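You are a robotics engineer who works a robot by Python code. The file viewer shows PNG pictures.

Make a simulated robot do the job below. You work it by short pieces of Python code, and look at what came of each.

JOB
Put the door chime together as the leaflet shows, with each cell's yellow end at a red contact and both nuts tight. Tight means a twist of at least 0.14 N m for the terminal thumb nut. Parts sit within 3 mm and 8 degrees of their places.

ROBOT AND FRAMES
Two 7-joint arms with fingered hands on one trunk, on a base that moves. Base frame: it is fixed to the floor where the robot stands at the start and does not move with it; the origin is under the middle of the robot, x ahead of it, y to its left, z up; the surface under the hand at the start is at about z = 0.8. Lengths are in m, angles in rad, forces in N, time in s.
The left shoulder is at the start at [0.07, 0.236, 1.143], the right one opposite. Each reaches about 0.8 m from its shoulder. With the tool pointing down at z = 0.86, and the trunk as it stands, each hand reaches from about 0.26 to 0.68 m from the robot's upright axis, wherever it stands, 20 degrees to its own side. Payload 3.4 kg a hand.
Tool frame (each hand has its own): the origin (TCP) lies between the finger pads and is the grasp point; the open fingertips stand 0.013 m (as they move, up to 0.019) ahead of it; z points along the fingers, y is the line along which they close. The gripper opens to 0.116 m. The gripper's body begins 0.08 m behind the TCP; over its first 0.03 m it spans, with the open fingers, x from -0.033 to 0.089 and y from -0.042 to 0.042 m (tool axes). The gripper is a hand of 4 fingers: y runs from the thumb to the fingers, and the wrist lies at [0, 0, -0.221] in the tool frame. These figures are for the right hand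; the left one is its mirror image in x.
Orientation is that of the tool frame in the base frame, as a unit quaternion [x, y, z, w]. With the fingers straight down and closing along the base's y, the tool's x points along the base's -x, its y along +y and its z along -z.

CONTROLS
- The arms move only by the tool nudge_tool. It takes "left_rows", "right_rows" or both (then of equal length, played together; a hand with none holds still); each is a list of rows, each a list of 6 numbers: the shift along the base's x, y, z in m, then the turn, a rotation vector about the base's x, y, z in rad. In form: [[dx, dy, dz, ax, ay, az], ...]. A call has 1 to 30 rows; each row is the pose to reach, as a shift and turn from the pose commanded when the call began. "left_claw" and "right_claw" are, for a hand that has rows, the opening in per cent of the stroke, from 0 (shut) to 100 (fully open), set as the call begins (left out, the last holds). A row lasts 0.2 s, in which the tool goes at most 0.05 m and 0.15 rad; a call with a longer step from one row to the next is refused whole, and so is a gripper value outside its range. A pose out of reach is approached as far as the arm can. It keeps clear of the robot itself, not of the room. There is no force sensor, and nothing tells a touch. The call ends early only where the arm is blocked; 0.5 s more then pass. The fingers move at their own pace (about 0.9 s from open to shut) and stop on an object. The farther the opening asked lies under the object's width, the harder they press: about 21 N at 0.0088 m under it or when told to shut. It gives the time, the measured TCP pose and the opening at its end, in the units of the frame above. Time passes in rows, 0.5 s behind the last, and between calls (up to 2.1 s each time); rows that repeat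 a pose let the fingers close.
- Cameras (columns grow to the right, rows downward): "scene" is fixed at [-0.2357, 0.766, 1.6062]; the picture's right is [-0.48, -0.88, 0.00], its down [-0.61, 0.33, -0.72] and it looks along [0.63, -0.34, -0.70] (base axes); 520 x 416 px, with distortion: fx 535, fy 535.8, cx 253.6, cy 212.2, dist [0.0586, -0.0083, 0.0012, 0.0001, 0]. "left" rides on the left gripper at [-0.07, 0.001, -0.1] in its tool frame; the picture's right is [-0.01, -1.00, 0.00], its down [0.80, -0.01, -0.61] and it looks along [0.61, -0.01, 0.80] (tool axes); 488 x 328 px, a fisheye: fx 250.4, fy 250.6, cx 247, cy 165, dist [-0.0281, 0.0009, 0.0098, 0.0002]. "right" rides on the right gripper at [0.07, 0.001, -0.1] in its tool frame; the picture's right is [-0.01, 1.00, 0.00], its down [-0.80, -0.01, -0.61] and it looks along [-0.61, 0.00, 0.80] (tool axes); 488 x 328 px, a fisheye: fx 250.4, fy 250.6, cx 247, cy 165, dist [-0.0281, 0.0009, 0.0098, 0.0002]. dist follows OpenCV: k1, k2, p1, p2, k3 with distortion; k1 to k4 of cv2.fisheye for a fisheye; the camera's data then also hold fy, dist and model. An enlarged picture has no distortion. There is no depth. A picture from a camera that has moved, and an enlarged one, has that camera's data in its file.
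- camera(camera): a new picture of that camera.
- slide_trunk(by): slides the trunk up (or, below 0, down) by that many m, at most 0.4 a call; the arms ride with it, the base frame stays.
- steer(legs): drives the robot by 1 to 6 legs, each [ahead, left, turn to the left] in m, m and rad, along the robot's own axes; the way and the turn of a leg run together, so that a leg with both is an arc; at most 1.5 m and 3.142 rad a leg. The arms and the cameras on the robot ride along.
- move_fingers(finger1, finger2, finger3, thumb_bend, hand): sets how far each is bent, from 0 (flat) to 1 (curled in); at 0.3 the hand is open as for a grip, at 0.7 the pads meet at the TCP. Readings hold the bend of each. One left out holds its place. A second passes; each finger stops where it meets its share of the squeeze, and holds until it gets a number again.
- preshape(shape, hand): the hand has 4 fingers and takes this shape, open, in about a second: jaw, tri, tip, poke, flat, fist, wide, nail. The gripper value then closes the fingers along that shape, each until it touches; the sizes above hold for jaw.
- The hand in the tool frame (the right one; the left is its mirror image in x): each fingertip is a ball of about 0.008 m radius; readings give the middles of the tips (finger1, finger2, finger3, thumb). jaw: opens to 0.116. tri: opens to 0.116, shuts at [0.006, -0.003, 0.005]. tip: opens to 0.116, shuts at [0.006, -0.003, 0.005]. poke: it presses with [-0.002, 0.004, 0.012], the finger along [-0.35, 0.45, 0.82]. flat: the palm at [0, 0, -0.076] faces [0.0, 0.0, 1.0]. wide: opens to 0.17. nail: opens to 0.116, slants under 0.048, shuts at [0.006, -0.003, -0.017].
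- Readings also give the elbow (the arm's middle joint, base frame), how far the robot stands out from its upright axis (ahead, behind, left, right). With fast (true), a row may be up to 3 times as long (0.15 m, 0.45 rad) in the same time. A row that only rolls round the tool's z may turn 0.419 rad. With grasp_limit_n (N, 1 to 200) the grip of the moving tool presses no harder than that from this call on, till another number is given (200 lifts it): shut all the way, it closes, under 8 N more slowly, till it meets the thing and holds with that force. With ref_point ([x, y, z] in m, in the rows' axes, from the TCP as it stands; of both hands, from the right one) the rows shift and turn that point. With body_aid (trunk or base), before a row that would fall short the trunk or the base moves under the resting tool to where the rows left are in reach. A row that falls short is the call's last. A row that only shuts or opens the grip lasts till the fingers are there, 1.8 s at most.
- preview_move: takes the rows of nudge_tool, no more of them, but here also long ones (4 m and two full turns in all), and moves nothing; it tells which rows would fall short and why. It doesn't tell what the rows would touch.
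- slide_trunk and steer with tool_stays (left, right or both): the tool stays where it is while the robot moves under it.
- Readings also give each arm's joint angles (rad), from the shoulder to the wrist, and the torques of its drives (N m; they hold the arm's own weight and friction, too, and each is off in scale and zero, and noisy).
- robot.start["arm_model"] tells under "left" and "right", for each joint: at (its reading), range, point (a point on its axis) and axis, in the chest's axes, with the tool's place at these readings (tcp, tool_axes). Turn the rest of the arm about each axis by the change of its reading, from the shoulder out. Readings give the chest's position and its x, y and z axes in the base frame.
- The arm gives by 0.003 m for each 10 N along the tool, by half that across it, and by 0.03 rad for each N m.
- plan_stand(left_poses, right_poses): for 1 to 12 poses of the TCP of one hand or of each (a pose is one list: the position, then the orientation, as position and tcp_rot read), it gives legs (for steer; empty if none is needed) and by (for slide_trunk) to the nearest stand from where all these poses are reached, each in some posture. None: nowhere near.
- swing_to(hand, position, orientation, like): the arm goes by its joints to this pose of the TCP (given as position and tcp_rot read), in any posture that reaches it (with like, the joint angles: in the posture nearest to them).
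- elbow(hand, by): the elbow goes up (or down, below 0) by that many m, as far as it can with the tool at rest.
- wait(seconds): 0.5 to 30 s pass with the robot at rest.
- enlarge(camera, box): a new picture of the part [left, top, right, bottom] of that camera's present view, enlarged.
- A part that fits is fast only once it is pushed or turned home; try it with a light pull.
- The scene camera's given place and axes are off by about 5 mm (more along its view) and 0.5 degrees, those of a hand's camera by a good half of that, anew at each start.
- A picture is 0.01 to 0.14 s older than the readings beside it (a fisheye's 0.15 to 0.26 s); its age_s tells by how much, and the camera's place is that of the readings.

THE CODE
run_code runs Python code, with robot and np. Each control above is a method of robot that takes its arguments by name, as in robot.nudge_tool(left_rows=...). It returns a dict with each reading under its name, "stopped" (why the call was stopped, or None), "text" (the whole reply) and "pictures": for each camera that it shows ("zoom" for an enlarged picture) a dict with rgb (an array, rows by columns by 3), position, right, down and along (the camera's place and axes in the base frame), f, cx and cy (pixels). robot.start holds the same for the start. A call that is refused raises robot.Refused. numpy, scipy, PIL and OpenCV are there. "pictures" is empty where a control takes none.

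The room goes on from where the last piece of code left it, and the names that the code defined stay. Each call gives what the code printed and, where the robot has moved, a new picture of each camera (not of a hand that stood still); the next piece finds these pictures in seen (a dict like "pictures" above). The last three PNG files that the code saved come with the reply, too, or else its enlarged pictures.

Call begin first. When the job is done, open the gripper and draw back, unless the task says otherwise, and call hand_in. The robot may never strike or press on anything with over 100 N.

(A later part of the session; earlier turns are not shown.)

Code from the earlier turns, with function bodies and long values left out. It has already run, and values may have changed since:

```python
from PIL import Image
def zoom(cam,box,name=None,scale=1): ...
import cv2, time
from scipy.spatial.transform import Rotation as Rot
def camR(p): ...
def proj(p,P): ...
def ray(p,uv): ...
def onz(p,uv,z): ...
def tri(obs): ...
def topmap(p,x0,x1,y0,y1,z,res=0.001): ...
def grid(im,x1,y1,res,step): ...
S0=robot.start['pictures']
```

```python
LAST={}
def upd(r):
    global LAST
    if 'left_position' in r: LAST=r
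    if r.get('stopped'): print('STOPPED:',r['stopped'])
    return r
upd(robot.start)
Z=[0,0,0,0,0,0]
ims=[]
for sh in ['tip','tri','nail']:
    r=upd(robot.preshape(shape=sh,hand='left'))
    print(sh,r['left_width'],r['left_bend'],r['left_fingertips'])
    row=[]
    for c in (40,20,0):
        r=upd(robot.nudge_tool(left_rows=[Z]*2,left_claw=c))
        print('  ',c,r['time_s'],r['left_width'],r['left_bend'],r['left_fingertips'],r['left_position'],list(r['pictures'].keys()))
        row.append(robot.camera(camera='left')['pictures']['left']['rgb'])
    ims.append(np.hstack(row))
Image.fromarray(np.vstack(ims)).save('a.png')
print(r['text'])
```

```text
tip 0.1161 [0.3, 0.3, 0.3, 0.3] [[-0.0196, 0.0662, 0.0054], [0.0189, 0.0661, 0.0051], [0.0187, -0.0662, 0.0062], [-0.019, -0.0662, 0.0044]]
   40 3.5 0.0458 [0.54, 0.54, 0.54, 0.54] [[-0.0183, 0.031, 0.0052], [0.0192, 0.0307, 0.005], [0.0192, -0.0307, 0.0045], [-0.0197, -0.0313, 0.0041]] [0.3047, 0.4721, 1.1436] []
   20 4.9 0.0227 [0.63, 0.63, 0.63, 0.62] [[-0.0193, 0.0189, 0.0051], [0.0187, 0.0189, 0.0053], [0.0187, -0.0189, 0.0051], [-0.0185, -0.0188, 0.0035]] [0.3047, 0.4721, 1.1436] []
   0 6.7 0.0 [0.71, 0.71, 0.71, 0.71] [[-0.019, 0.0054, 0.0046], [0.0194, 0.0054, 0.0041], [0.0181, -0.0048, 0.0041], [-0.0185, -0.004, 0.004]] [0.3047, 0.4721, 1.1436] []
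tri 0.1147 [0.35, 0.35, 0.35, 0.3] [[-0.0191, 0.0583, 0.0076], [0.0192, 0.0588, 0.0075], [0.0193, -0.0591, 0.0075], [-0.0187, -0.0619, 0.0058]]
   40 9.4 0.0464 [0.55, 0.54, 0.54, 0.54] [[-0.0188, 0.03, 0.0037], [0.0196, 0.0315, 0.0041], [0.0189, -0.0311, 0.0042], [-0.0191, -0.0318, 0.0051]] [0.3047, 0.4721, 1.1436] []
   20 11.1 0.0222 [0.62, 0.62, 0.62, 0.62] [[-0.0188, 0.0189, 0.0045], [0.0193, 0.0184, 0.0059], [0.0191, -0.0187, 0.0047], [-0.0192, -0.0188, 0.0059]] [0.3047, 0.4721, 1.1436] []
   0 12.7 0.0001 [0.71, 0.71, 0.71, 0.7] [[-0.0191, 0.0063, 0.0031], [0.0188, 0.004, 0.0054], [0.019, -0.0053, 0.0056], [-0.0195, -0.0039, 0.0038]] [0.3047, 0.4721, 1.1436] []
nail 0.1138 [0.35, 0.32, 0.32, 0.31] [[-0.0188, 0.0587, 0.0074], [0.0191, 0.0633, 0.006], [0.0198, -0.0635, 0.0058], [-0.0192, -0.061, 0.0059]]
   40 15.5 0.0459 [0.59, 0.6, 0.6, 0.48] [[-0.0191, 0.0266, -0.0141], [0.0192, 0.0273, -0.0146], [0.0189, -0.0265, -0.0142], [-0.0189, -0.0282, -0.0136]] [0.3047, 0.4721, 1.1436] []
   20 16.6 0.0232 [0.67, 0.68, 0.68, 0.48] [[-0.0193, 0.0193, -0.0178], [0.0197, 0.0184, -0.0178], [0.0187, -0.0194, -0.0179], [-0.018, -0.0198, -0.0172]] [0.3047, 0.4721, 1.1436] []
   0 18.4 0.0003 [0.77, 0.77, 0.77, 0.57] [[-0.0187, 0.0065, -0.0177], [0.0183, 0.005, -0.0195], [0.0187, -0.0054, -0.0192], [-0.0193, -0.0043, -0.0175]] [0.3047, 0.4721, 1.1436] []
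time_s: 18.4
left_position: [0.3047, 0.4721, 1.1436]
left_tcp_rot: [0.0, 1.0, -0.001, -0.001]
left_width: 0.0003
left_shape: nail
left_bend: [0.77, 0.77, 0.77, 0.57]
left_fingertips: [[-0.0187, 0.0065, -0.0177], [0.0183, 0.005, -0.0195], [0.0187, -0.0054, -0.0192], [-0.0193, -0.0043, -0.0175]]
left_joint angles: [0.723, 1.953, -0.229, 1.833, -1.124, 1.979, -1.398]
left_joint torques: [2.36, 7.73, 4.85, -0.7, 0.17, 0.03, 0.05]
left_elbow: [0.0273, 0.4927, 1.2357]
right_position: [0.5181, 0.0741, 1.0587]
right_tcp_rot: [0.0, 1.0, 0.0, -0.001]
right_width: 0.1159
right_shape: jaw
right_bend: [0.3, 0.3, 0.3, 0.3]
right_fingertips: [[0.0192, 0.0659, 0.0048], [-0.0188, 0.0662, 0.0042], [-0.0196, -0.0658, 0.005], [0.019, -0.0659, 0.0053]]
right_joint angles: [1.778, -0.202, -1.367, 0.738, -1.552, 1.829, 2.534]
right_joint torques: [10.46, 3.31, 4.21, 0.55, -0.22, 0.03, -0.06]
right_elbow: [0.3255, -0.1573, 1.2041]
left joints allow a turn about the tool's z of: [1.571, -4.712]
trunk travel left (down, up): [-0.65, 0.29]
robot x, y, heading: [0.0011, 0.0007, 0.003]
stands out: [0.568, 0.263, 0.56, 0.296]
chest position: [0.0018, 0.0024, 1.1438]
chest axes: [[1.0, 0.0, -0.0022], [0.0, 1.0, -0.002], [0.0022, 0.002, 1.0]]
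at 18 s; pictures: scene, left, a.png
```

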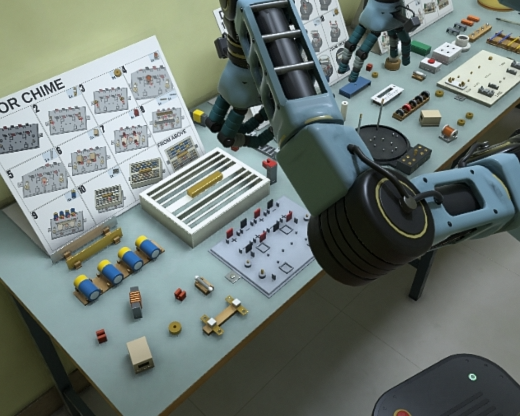

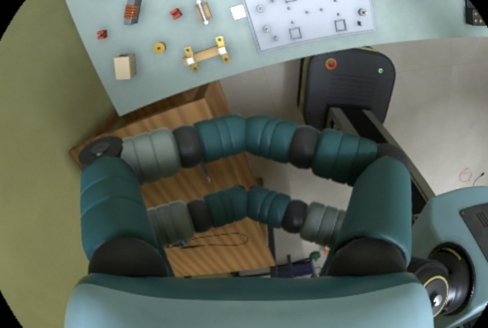

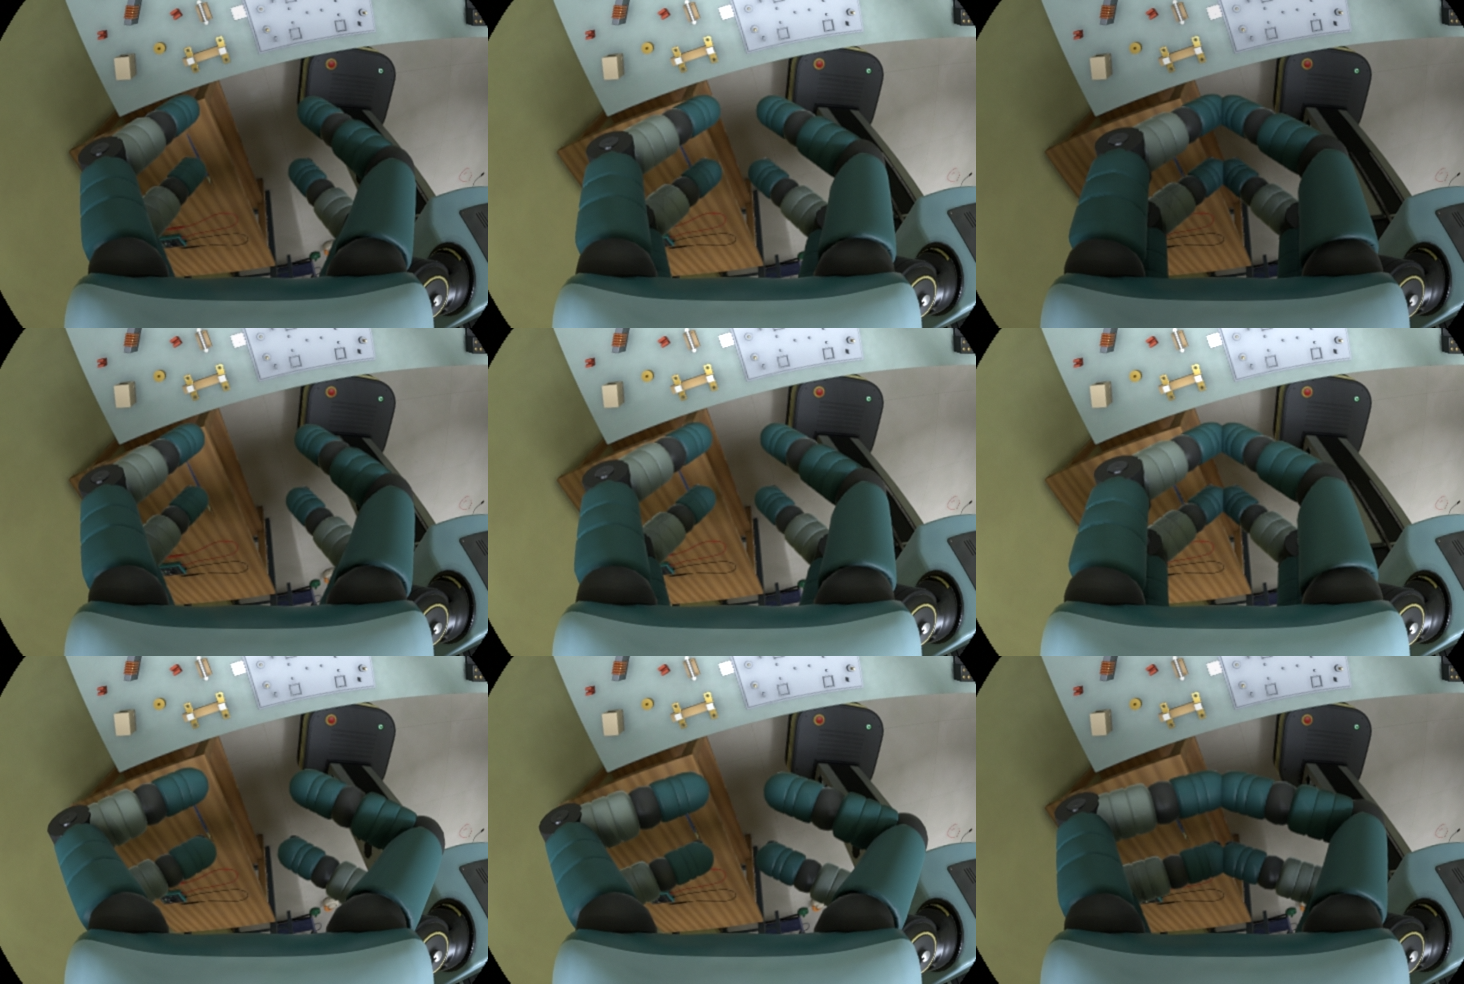

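```python
R0=np.diag([-1.,1,-1])
def Rz(a): return Rot.from_euler('z',a,degrees=True).as_matrix()
def Rx(a): return Rot.from_euler('x',a,degrees=True).as_matrix()
def Ry(a): return Rot.from_euler('y',a,degrees=True).as_matrix()
def Rt(psi,tilt=0,roll=0): return Rz(psi)@R0@Ry(tilt)@Rx(roll)
def pose(h='left'):
    return np.array(LAST[h+'_position']),Rot.from_quat(LAST[h+'_tcp_rot']).as_matrix()
def rows_for(dp,rv,step=0.04,astep=0.12,ease=True):
    n=max(1,int(np.ceil(max(np.linalg.norm(dp)/step,np.linalg.norm(rv)/astep))))
    return [list(np.r_[dp,rv]*(i+1)/n) for i in range(n)]
def play(h,rows,**kw):
    r=None; base=np.zeros(6)
    while rows:
        ch=rows[:30]; rows=rows[30:]
        Rb=Rot.from_rotvec(base[3:])
        rel=[[float(x) for x in np.r_[np.array(q[:3])-base[:3],(Rot.from_rotvec(q[3:])*Rb.inv()).as_rotvec()]] for q in ch]
        r=upd(robot.nudge_tool(**{h+'_rows':rel},**kw))
        if r.get('stopped'): break
        base=np.array(ch[-1])
    return r
def go(h,P=None,R=None,step=0.04,astep=0.12,hold=1,via=None,**kw):
    p,Rc=pose(h)
    dp=np.zeros(3) if P is None else np.array(P,float)-p
    rv=np.zeros(3) if R is None else Rot.from_matrix(R@Rc.T).as_rotvec()
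    if via is not None and np.linalg.norm(rv)>1e-6 and np.sign(rv[2])!=np.sign(via):
        a=np.linalg.norm(rv); rv=-rv/a*(2*np.pi-a)
    rows=rows_for(dp,rv,step,astep); rows+= [rows[-1]]*hold
    r=play(h,rows,**kw)
    p2,R2=pose(h)
    e=(p2-(p+dp))*1000; ea=np.degrees(Rot.from_matrix(R2@(Rot.from_rotvec(rv).as_matrix()@Rc).T).as_rotvec())
    if np.linalg.norm(e)>3 or np.linalg.norm(ea)>1.5: print('  go err mm',e.round(1),'deg',ea.round(1))
    return r
def pic(cam='left'):
    return robot.camera(camera=cam)['pictures'][cam]
def save(im,name,scale=1):
    im=Image.fromarray(im)
    if scale!=1: im=im.resize((int(im.width*scale),int(im.height*scale)),Image.LANCZOS)
    im.save(name)
upd(robot.preshape(shape='wide',hand='left'))
r=upd(robot.nudge_tool(left_rows=[Z]*2,left_claw=100))
r=go('left',[0.40,0.40,1.0],Rt(17))
print(r['text'])
t=time.time(); p=pic(); print(time.time()-t)
t=time.time(); z=zoom('left',[120,0,368,166],'a.png',2); print(time.time()-t)
print({k:v for k,v in p.items() if k!='rgb'}); print({k:v for k,v in z.items() if k!='rgb'},z['rgb'].shape)
```

```text
time_s: 21.9
left_position: [0.3991, 0.4002, 1.0014]
left_tcp_rot: [-0.147, 0.989, 0.002, 0.002]
left_width: 0.1669
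left_shape: wide
left_bend: [0.0, 0.02, 0.0, 0.07]
left_fingertips: [[-0.019, 0.0954, -0.0134], [0.0192, 0.091, -0.011], [0.0186, -0.0949, -0.0147], [-0.0184, -0.0923, -0.0126]]
left_joint angles: [-0.061, 1.96, 0.099, 1.951, -1.203, 1.457, -0.885]
left_joint torques: [6.0, 8.26, 5.22, -0.78, 0.12, 0.01, 0.05]
left_elbow: [0.1033, 0.4891, 1.245]
right_position: [0.5176, 0.0744, 1.059]
right_tcp_rot: [0.0, 1.0, 0.0, -0.001]
right_width: 0.1159
right_shape: jaw
right_bend: [0.3, 0.3, 0.3, 0.3]
right_fingertips: [[0.0192, 0.0659, 0.0048], [-0.0188, 0.0662, 0.0042], [-0.0196, -0.0658, 0.005], [0.019, -0.0659, 0.0053]]
right_joint angles: [1.78, -0.204, -1.365, 0.74, -1.552, 1.831, 2.538]
right_joint torques: [10.64, 2.82, 4.07, -0.01, -0.18, -0.01, -0.02]
right_elbow: [0.3255, -0.1573, 1.2041]
left joints allow a turn about the tool's z of: [2.094, -4.189]
trunk travel left (down, up): [-0.65, 0.29]
robot x, y, heading: [0.0011, 0.0007, 0.003]
stands out: [0.567, 0.263, 0.563, 0.296]
chest position: [0.003, 0.002, 1.1431]
chest axes: [[1.0, 0.0, -0.0023], [0.0, 1.0, -0.002], [0.0023, 0.002, 1.0]]
0.9193429946899414
1.314906358718872
{'position': array([0.4637, 0.4208, 1.1017]), 'right': array([ 0.2988, -0.9543, -0.0015]), 'down': array([-0.7606, -0.2391,  0.6037]), 'along': array([-0.5765, -0.1792, -0.7972]), 'f': 250.4, 'cx': 247.0, 'cy': 165.0, 'fy': 250.6, 'dist': array([-0.0281,  0.0009,  0.0098,  0.0002]), 'model': 'fisheye', 'age_s': 0.166}
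{'position': array([0.4637, 0.4208, 1.1017]), 'right': array([ 0.2988, -0.9543, -0.0015]), 'down': array([-0.7606, -0.2391,  0.6037]), 'along': array([-0.5765, -0.1792, -0.7972]), 'f': 365.8, 'cx': 251.3, 'cy': 406.3, 'age_s': 0.166} (488, 488, 3)
at 22 s; pictures: scene, left, a.png
```

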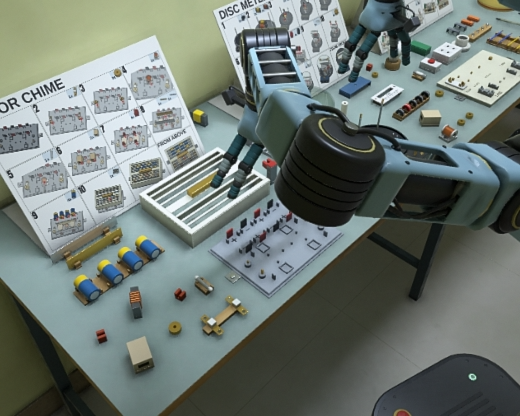

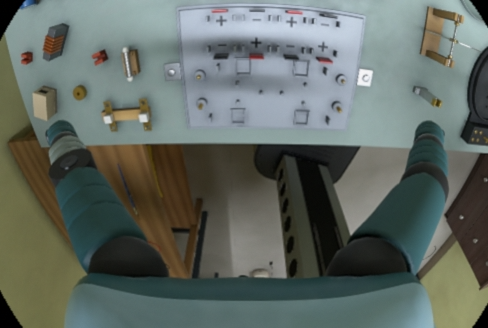

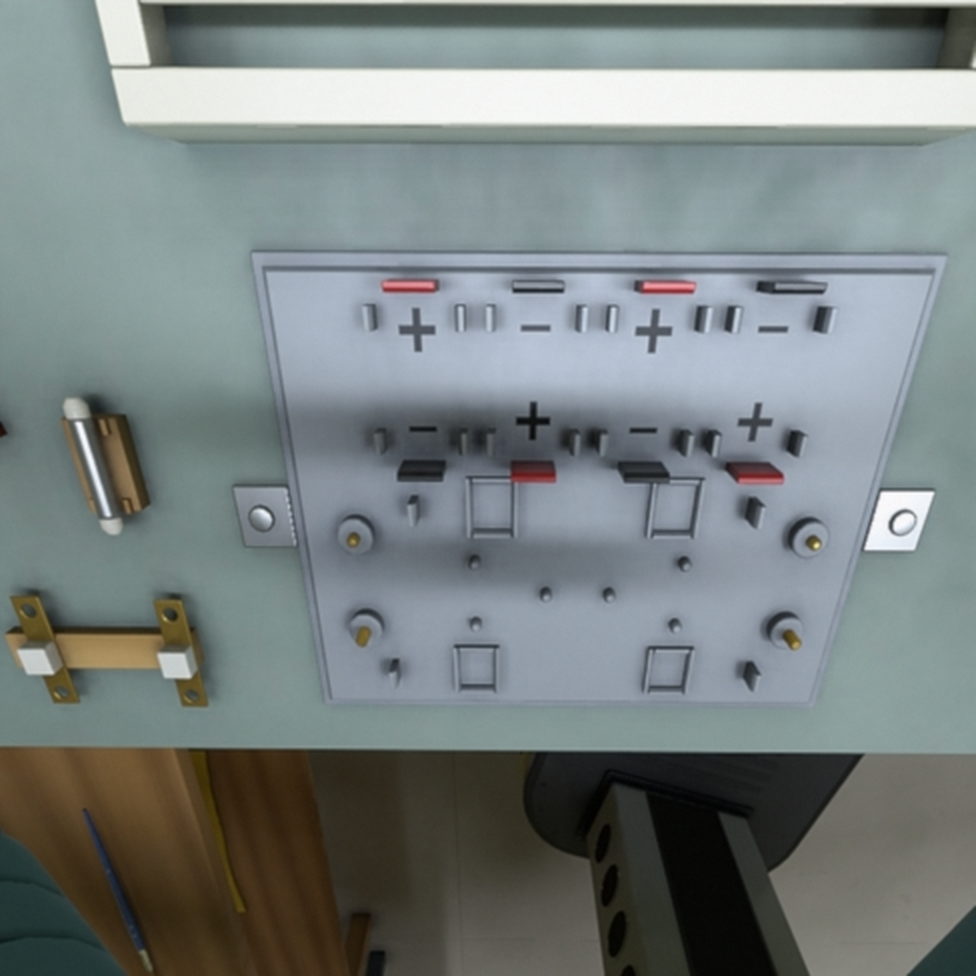

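```python
print(tri([(S0['left'],(188,133)),(p,(119,168))]))
print(tri([(S0['left'],(211,182)),(p,(136,213))]))
save(S0['left']['rgb'],'a.png',2.5); save(p['rgb'],'b.png',2.5)
```

```text
(array([0.0278, 0.6309, 0.6453]), [array([1.1, 0.4]), array([-1. , -0.7])])
(array([-0.1773,  0.5891,  0.6147]), [array([-0.4, -0.2]), array([0.4, 0.3])])
at 22 s; pictures: a.png, b.png
```

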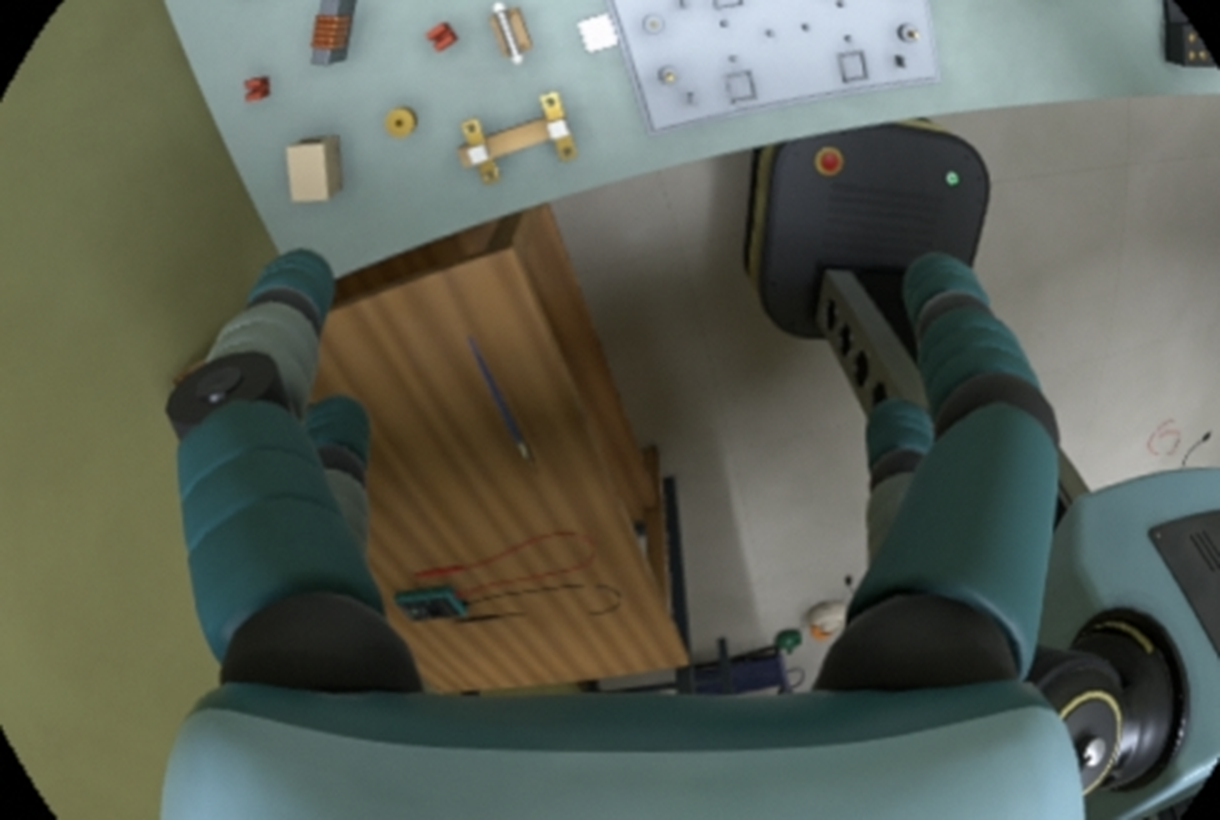

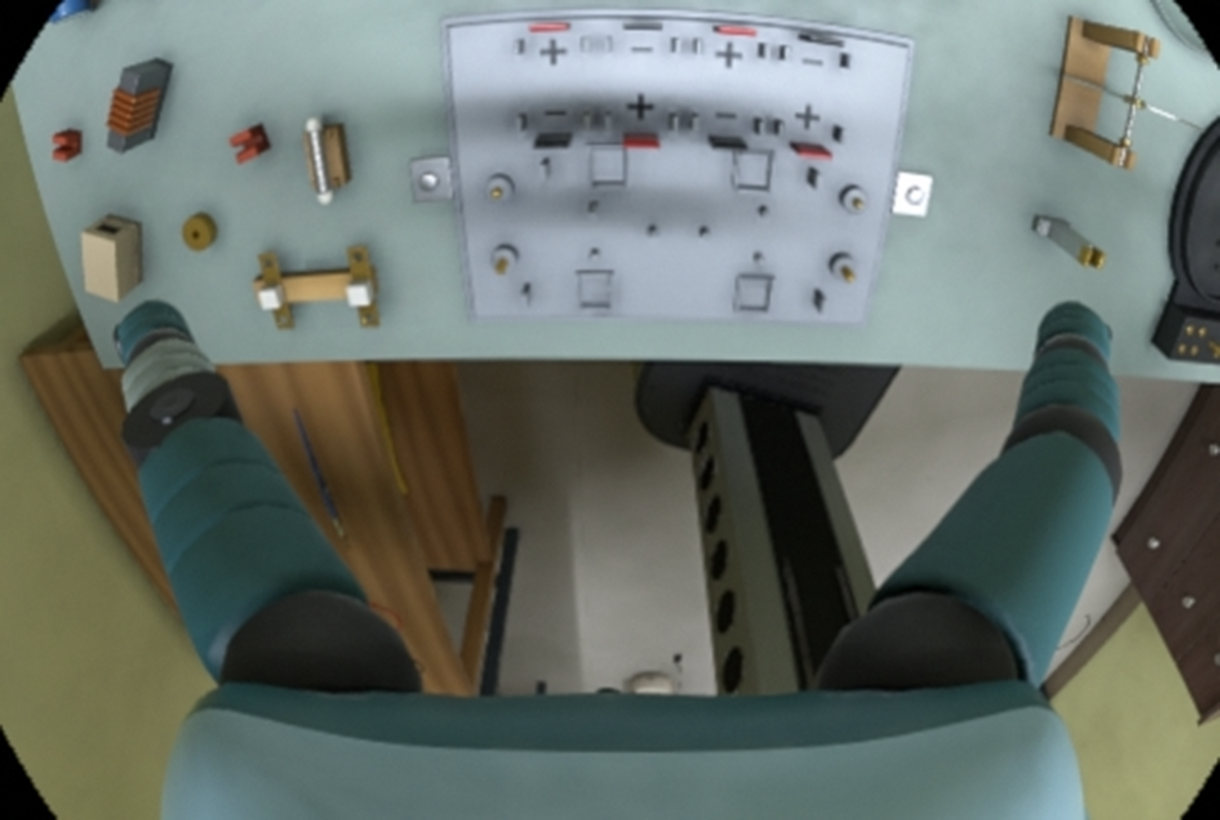

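```python
A0=17.0
T=Rz(A0)
def W(u,v=None,z=None):
    q=np.array(u,float) if v is None else np.array([u,v,z],float)
    return q@T.T
def U(P): return np.asarray(P,float)@T
print('bench',U(onz(S0['left'],[(206,100),(276,265)],0.64)))
print('shelf',tri([(S0['left'],(650/2.5,447/2.5)),(p,(497/2.5,497/2.5))]),U(tri([(S0['left'],(650/2.5,447/2.5)),(p,(497/2.5,497/2.5))])[0]))
print('foot',U(onz(S0['left'],[(670/2.5,478/2.5)],0.03)))
print('estop',tri([(S0['left'],(828/2.5,160/2.5)),(S0['scene'],(402,413))]))
print('base',onz(S0['left'],[(750/2.5,200/2.5),(985/2.5,190/2.5),(880/2.5,120/2.5)],0.25))
print('table edge',U(onz(p,[(110/2.5,368/2.5),(600/2.5,360/2.5),(1100/2.5,372/2.5)],0.8)))
upd(robot.preshape(shape='wide',hand='right'))
r=go('right',[0.42,-0.22,1.02],Rt(17),right_claw=100)
pr=pic('right'); save(pr['rgb'],'a.png',2)
z=zoom('right',[130,0,350,170],'b.png',2)
```

```text
bench [[ 0.2886  0.5144  0.64  ]
 [-0.5637  0.51    0.64  ]]
shelf (array([-0.714 ,  0.3774, -0.0324]), [array([-0.6, -0.2]), array([0.6, 0.4])]) [-0.5725  0.5696 -0.0324]
foot [-0.6443  0.5313  0.03  ]
estop (array([0.1447, 0.1211, 0.2544]), [array([0.3, 0.1]), array([-0.4,  0.2])])
base [[ 0.0616  0.2481  0.25  ]
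 [ 0.1315 -0.2014  0.25  ]
 [ 0.2261  0.0368  0.25  ]]
table edge [[ 0.3771  0.6489  0.8   ]
 [ 0.3754  0.276   0.8   ]
 [ 0.378  -0.0877  0.8   ]]
  go err mm [-0.4 -3.1 -0.3] deg [ 0.1 -0.2  0.1]
at 26 s; pictures: scene, right, a.png, b.png
```

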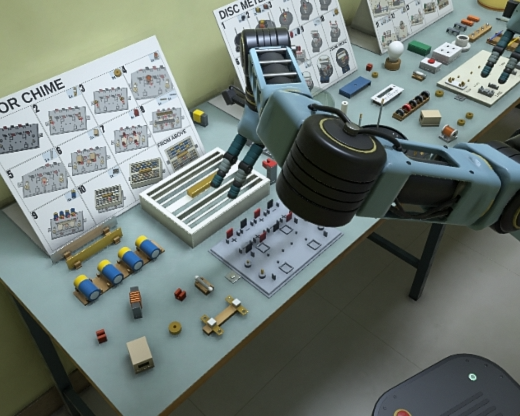

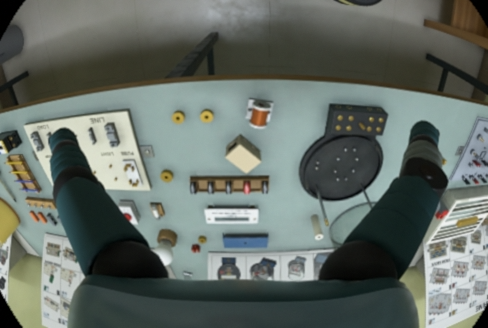

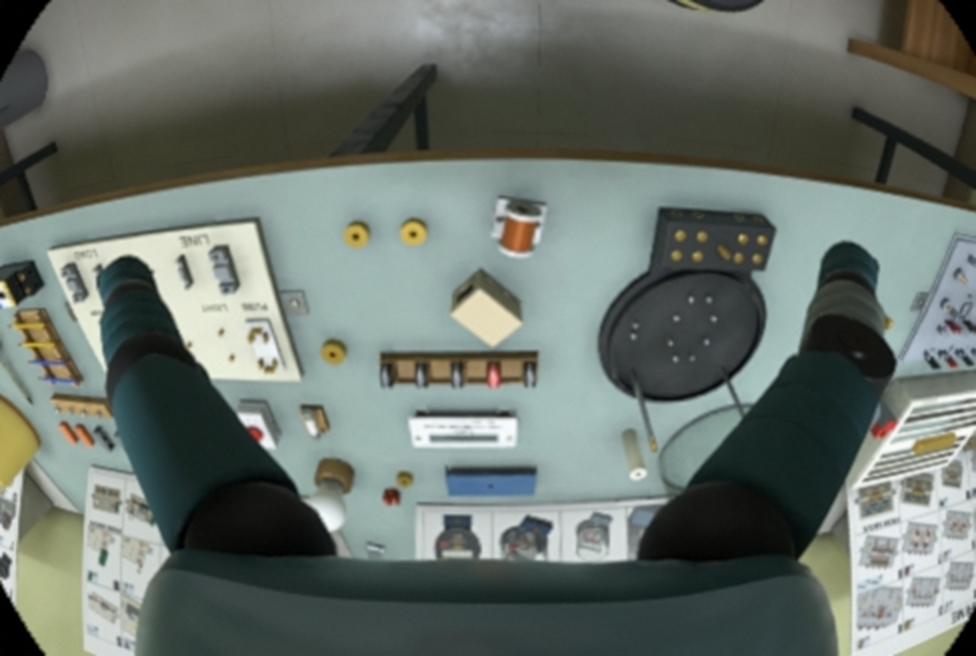

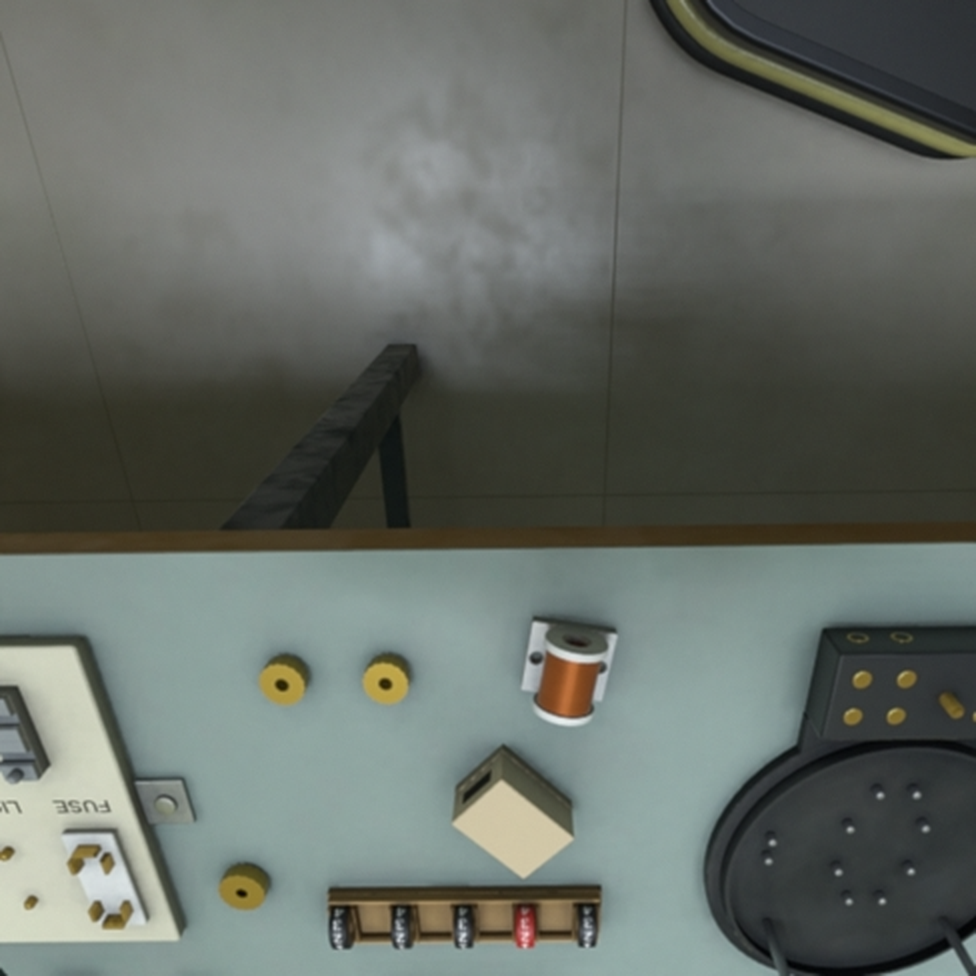

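```python
def zat(cam,P,half,base=None):
    b=base or pic(cam)
    uv=proj(b,P); H,Wd=b['rgb'].shape[:2]
    x0=int(np.clip(uv[0]-half,0,Wd-2*half)); y0=int(np.clip(uv[1]-half,0,H-2*half))
    return zoom(cam,[x0,y0,x0+2*half,y0+2*half])
def ortho(p,c,half,z,res=0.0001):
    # table-axis top view about c=(u,v): up=+u, left=+v
    n=int(round(2*half/res)); s=(np.arange(n)-(n-1)/2)*res
    Uu,Vv=np.meshgrid(c[0]-s,c[1]-s,indexing='ij')
    uv=proj(p,W(np.stack([Uu,Vv,np.full_like(Uu,z)],-1))).astype(np.float32)
    return cv2.remap(p['rgb'],uv[...,0],uv[...,1],cv2.INTER_CUBIC)
nuts=[onz(pr,(x/2,y/2),0.81) for x,y in [(356,236),(413,233),(333,352),(404,480)]]
print(U(nuts))
row=[]
for n in nuts:
    zz=zat('right',n,25,pr); row.append(ortho(zz,U(n)[:2],0.018,0.811))
nl=onz(p,(199/2.5,230/2.5),0.81); print(U(nl))
zz=zat('left',nl,25,p); row.append(ortho(zz,U(nl)[:2],0.018,0.811))
save(np.hstack(row),'a.png')
row=[]
for n in nuts+[nl]:
    zz=zat('scene',n,14,S0['scene']); row.append(ortho(zz,U(n)[:2],0.018,0.811))
save(np.hstack(row),'b.png')
z=zoom('scene',[205,0,365,128],'c.png',2)
```

```text
[[ 0.42   -0.4339  0.81  ]
 [ 0.4193 -0.3924  0.81  ]
 [ 0.5268 -0.4724  0.81  ]
 [ 0.7074 -0.4351  0.81  ]]
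[0.4749 0.5067 0.81  ]
at 26 s; pictures: a.png, b.png, c.png
```

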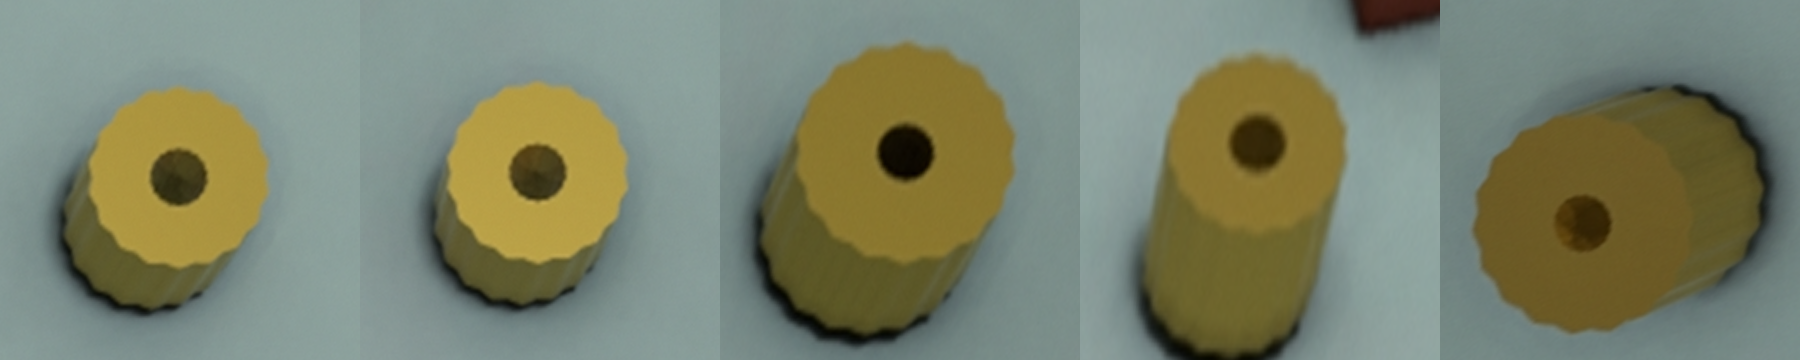

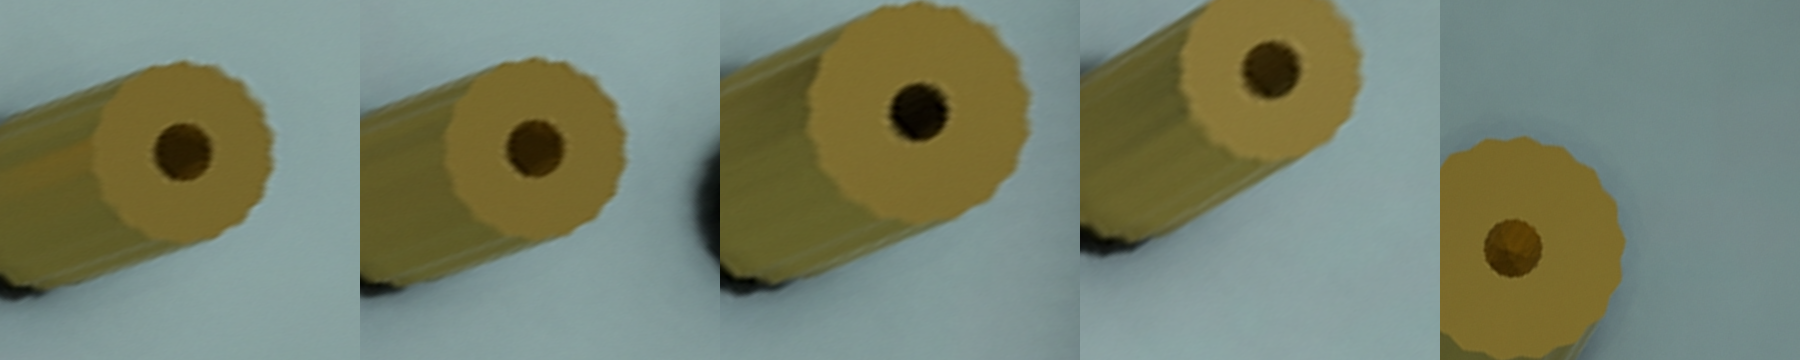

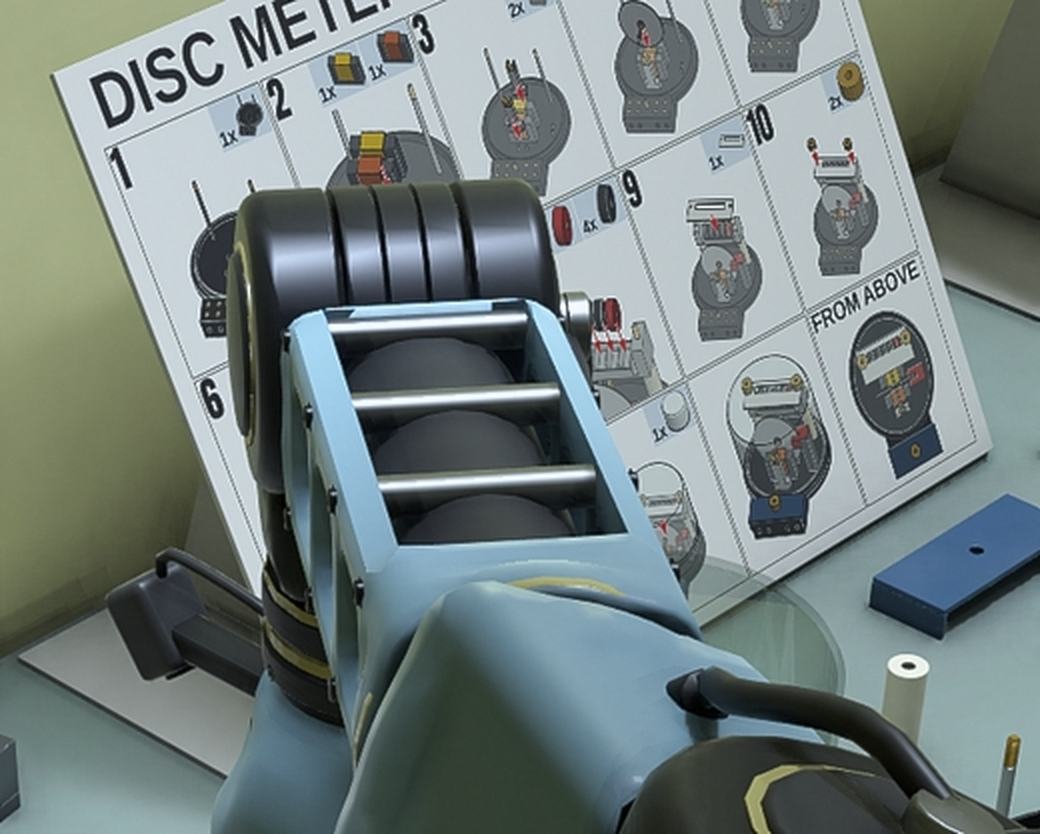

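```python
go('left',[0.36,0.34,1.03],Rt(17)); 
r=upd(robot.steer(legs=[[0,0,np.radians(17)-0.003],[0.09,0.14,0]]))
print(r['text'])
```

```text
time_s: 30.0
left_position: [0.2931, 0.5888, 1.0284]
left_tcp_rot: [-0.294, 0.956, 0.001, -0.002]
left_width: 0.1669
left_shape: wide
left_bend: [0.0, 0.02, 0.0, 0.07]
left_fingertips: [[-0.019, 0.0954, -0.0134], [0.0192, 0.091, -0.011], [0.0186, -0.0949, -0.0147], [-0.0184, -0.0923, -0.0126]]
left_joint angles: [0.079, 1.986, 0.12, 2.152, -1.114, 1.508, -0.693]
left_joint torques: [4.37, 7.9, 5.22, -1.65, 0.2, -0.04, 0.04]
left_elbow: [-0.0057, 0.6477, 1.2567]
right_position: [0.5152, 0.0657, 1.0209]
right_tcp_rot: [-0.292, 0.956, 0.002, 0.002]
right_width: 0.1671
right_shape: wide
right_bend: [0.01, 0.01, 0.01, 0.0]
right_fingertips: [[0.0185, 0.0911, -0.0106], [-0.0202, 0.0907, -0.0109], [-0.0182, -0.0908, -0.0116], [0.0189, -0.0954, -0.0141]]
right_joint angles: [1.695, 1.026, -1.393, 1.997, -1.395, 1.796, 2.269]
right_joint torques: [7.54, 0.51, 5.77, -0.16, -0.2, -0.01, -0.03]
right_elbow: [0.4041, -0.211, 1.1676]
trunk travel left (down, up): [-0.649, 0.291]
robot x, y, heading: [0.045, 0.1584, 0.295]
stands out: [0.476, 0.263, 0.561, 0.523]
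chest position: [0.0506, 0.1582, 1.1419]
chest axes: [[0.9571, 0.2898, -0.0016], [-0.2898, 0.9571, 0.0001], [0.0016, 0.0004, 1.0]]
at 30 s; pictures: scene, right, left
```

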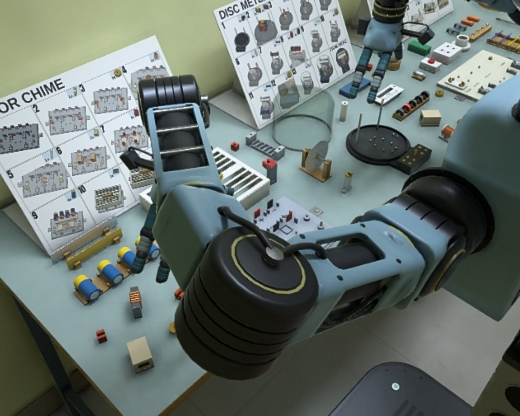

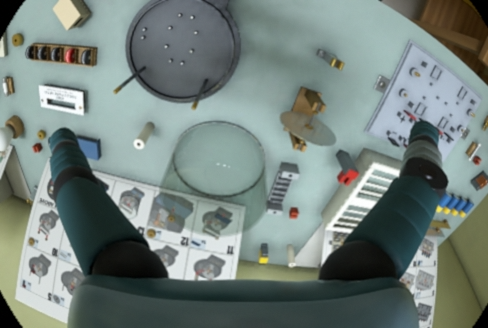

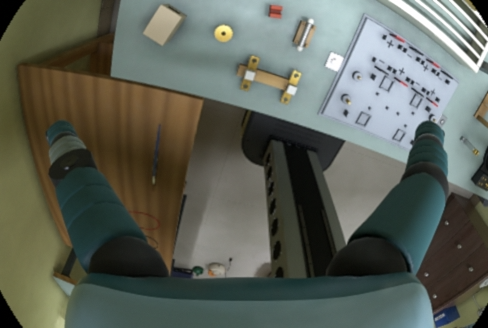

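```python
CAMT={'left':np.array([-0.07,0.001,-0.1]),'right':np.array([0.07,0.001,-0.1])}
def RU(psi,tilt=0,roll=0): return Rt(psi+A0,tilt,roll)
def psi_of(h):
    R=T.T@pose(h)[1]; y=R[:,1]; return np.degrees(np.arctan2(-y[0],y[1]))
PSI={'left':17.0,'right':17.0}
def goU(h,P=None,psi=None,tilt=0,roll=0,off=None,**kw):
    # psi is unwrapped yaw in table axes; off = point in tool frame to be put at P
    p,Rc=pose(h)
    if psi is None: R=Rc
    else: R=RU(psi,tilt,roll)
    Pw=p if P is None else W(P)-(R@np.array(off) if off is not None else 0)
    cur=psi_of(h); cur+=360*np.round((PSI[h]-cur)/360)
    via=None
    if psi is not None and abs(psi-cur)>150: 
        mid=(psi+cur)/2
        go(h,(Pw+p)/2,RU(mid,tilt,roll),hold=0,**kw); PSI[h]=mid
    r=go(h,Pw,R if psi is not None else None,**kw)
    if psi is not None: PSI[h]=psi
    return r
def view_pose(h,C,psi,tilt,d,up=18,roll=0):
    R=RU(psi,tilt,roll); a=np.radians(37.3-up); s=1 if h=='left' else -1
    dirn=R@np.array([s*np.sin(a),0,np.cos(a)])
    return U(W(C)-dirn*d-R@CAMT[h])
VIEWS=[]
def capture(h,pts,half=60):
    b=pic(h); zs=[zat(h,W(q),half,b) for q in pts]
    VIEWS.append(dict(h=h,base=b,zooms=zs,tool=pose(h)))
    return VIEWS[-1]
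goU('right',[0.40,-0.18,1.05],0)
C=np.array([0.48,0.235,0.805])
pts=[C+[0,0.06,0],C+[0,-0.06,0]]
for psi,tilt,d in [(0,-10,0.25),(0,10,0.26),(-50,-5,0.25),(50,-15,0.24)]:
    P=view_pose('left',C,psi,tilt,d); print(P)
    r=goU('left',P,psi,tilt,hold=2); print(r['left_joint angles'],r.get("left joints allow a turn about the tool's z of"))
    capture('left',pts)
save(np.vstack([np.hstack([v['zooms'][k]['rgb'] for v in VIEWS]) for k in (0,1)]),'a.png')
```

```text
[0.4688 0.234  0.9411]
  go err mm [-2.3  2.6  0.6] deg [-0.1 -0.2  0.1]
[-0.831, 2.559, 0.942, 2.271, -1.374, 1.059, -0.079] [2.967, -2.967]
[0.5209 0.234  0.9454]
  go err mm [-14.6  -3.9  -0.5] deg [ 1.3 -4.2  0. ]
[-1.147, 2.562, 1.169, 1.871, -1.182, 1.36, -0.408] [2.443, -3.316]
[0.4797 0.2338 0.9415]
  go err mm [ 3.2  1.5 -1. ] deg [-0.2 -0.1 -0.3]
[-1.016, 2.468, 1.068, 2.133, -1.306, 1.157, -1.133] [1.92, -4.189]
[0.4655 0.2162 0.9296]
  go err mm [3.3 7.3 6.1] deg [ -1.5   3.6 -36.3]
[-1.152, 2.562, 1.223, 2.21, -1.543, 1.358, 0.25] [3.142, -2.618]
at 40 s; pictures: scene, right, left, a.png
```

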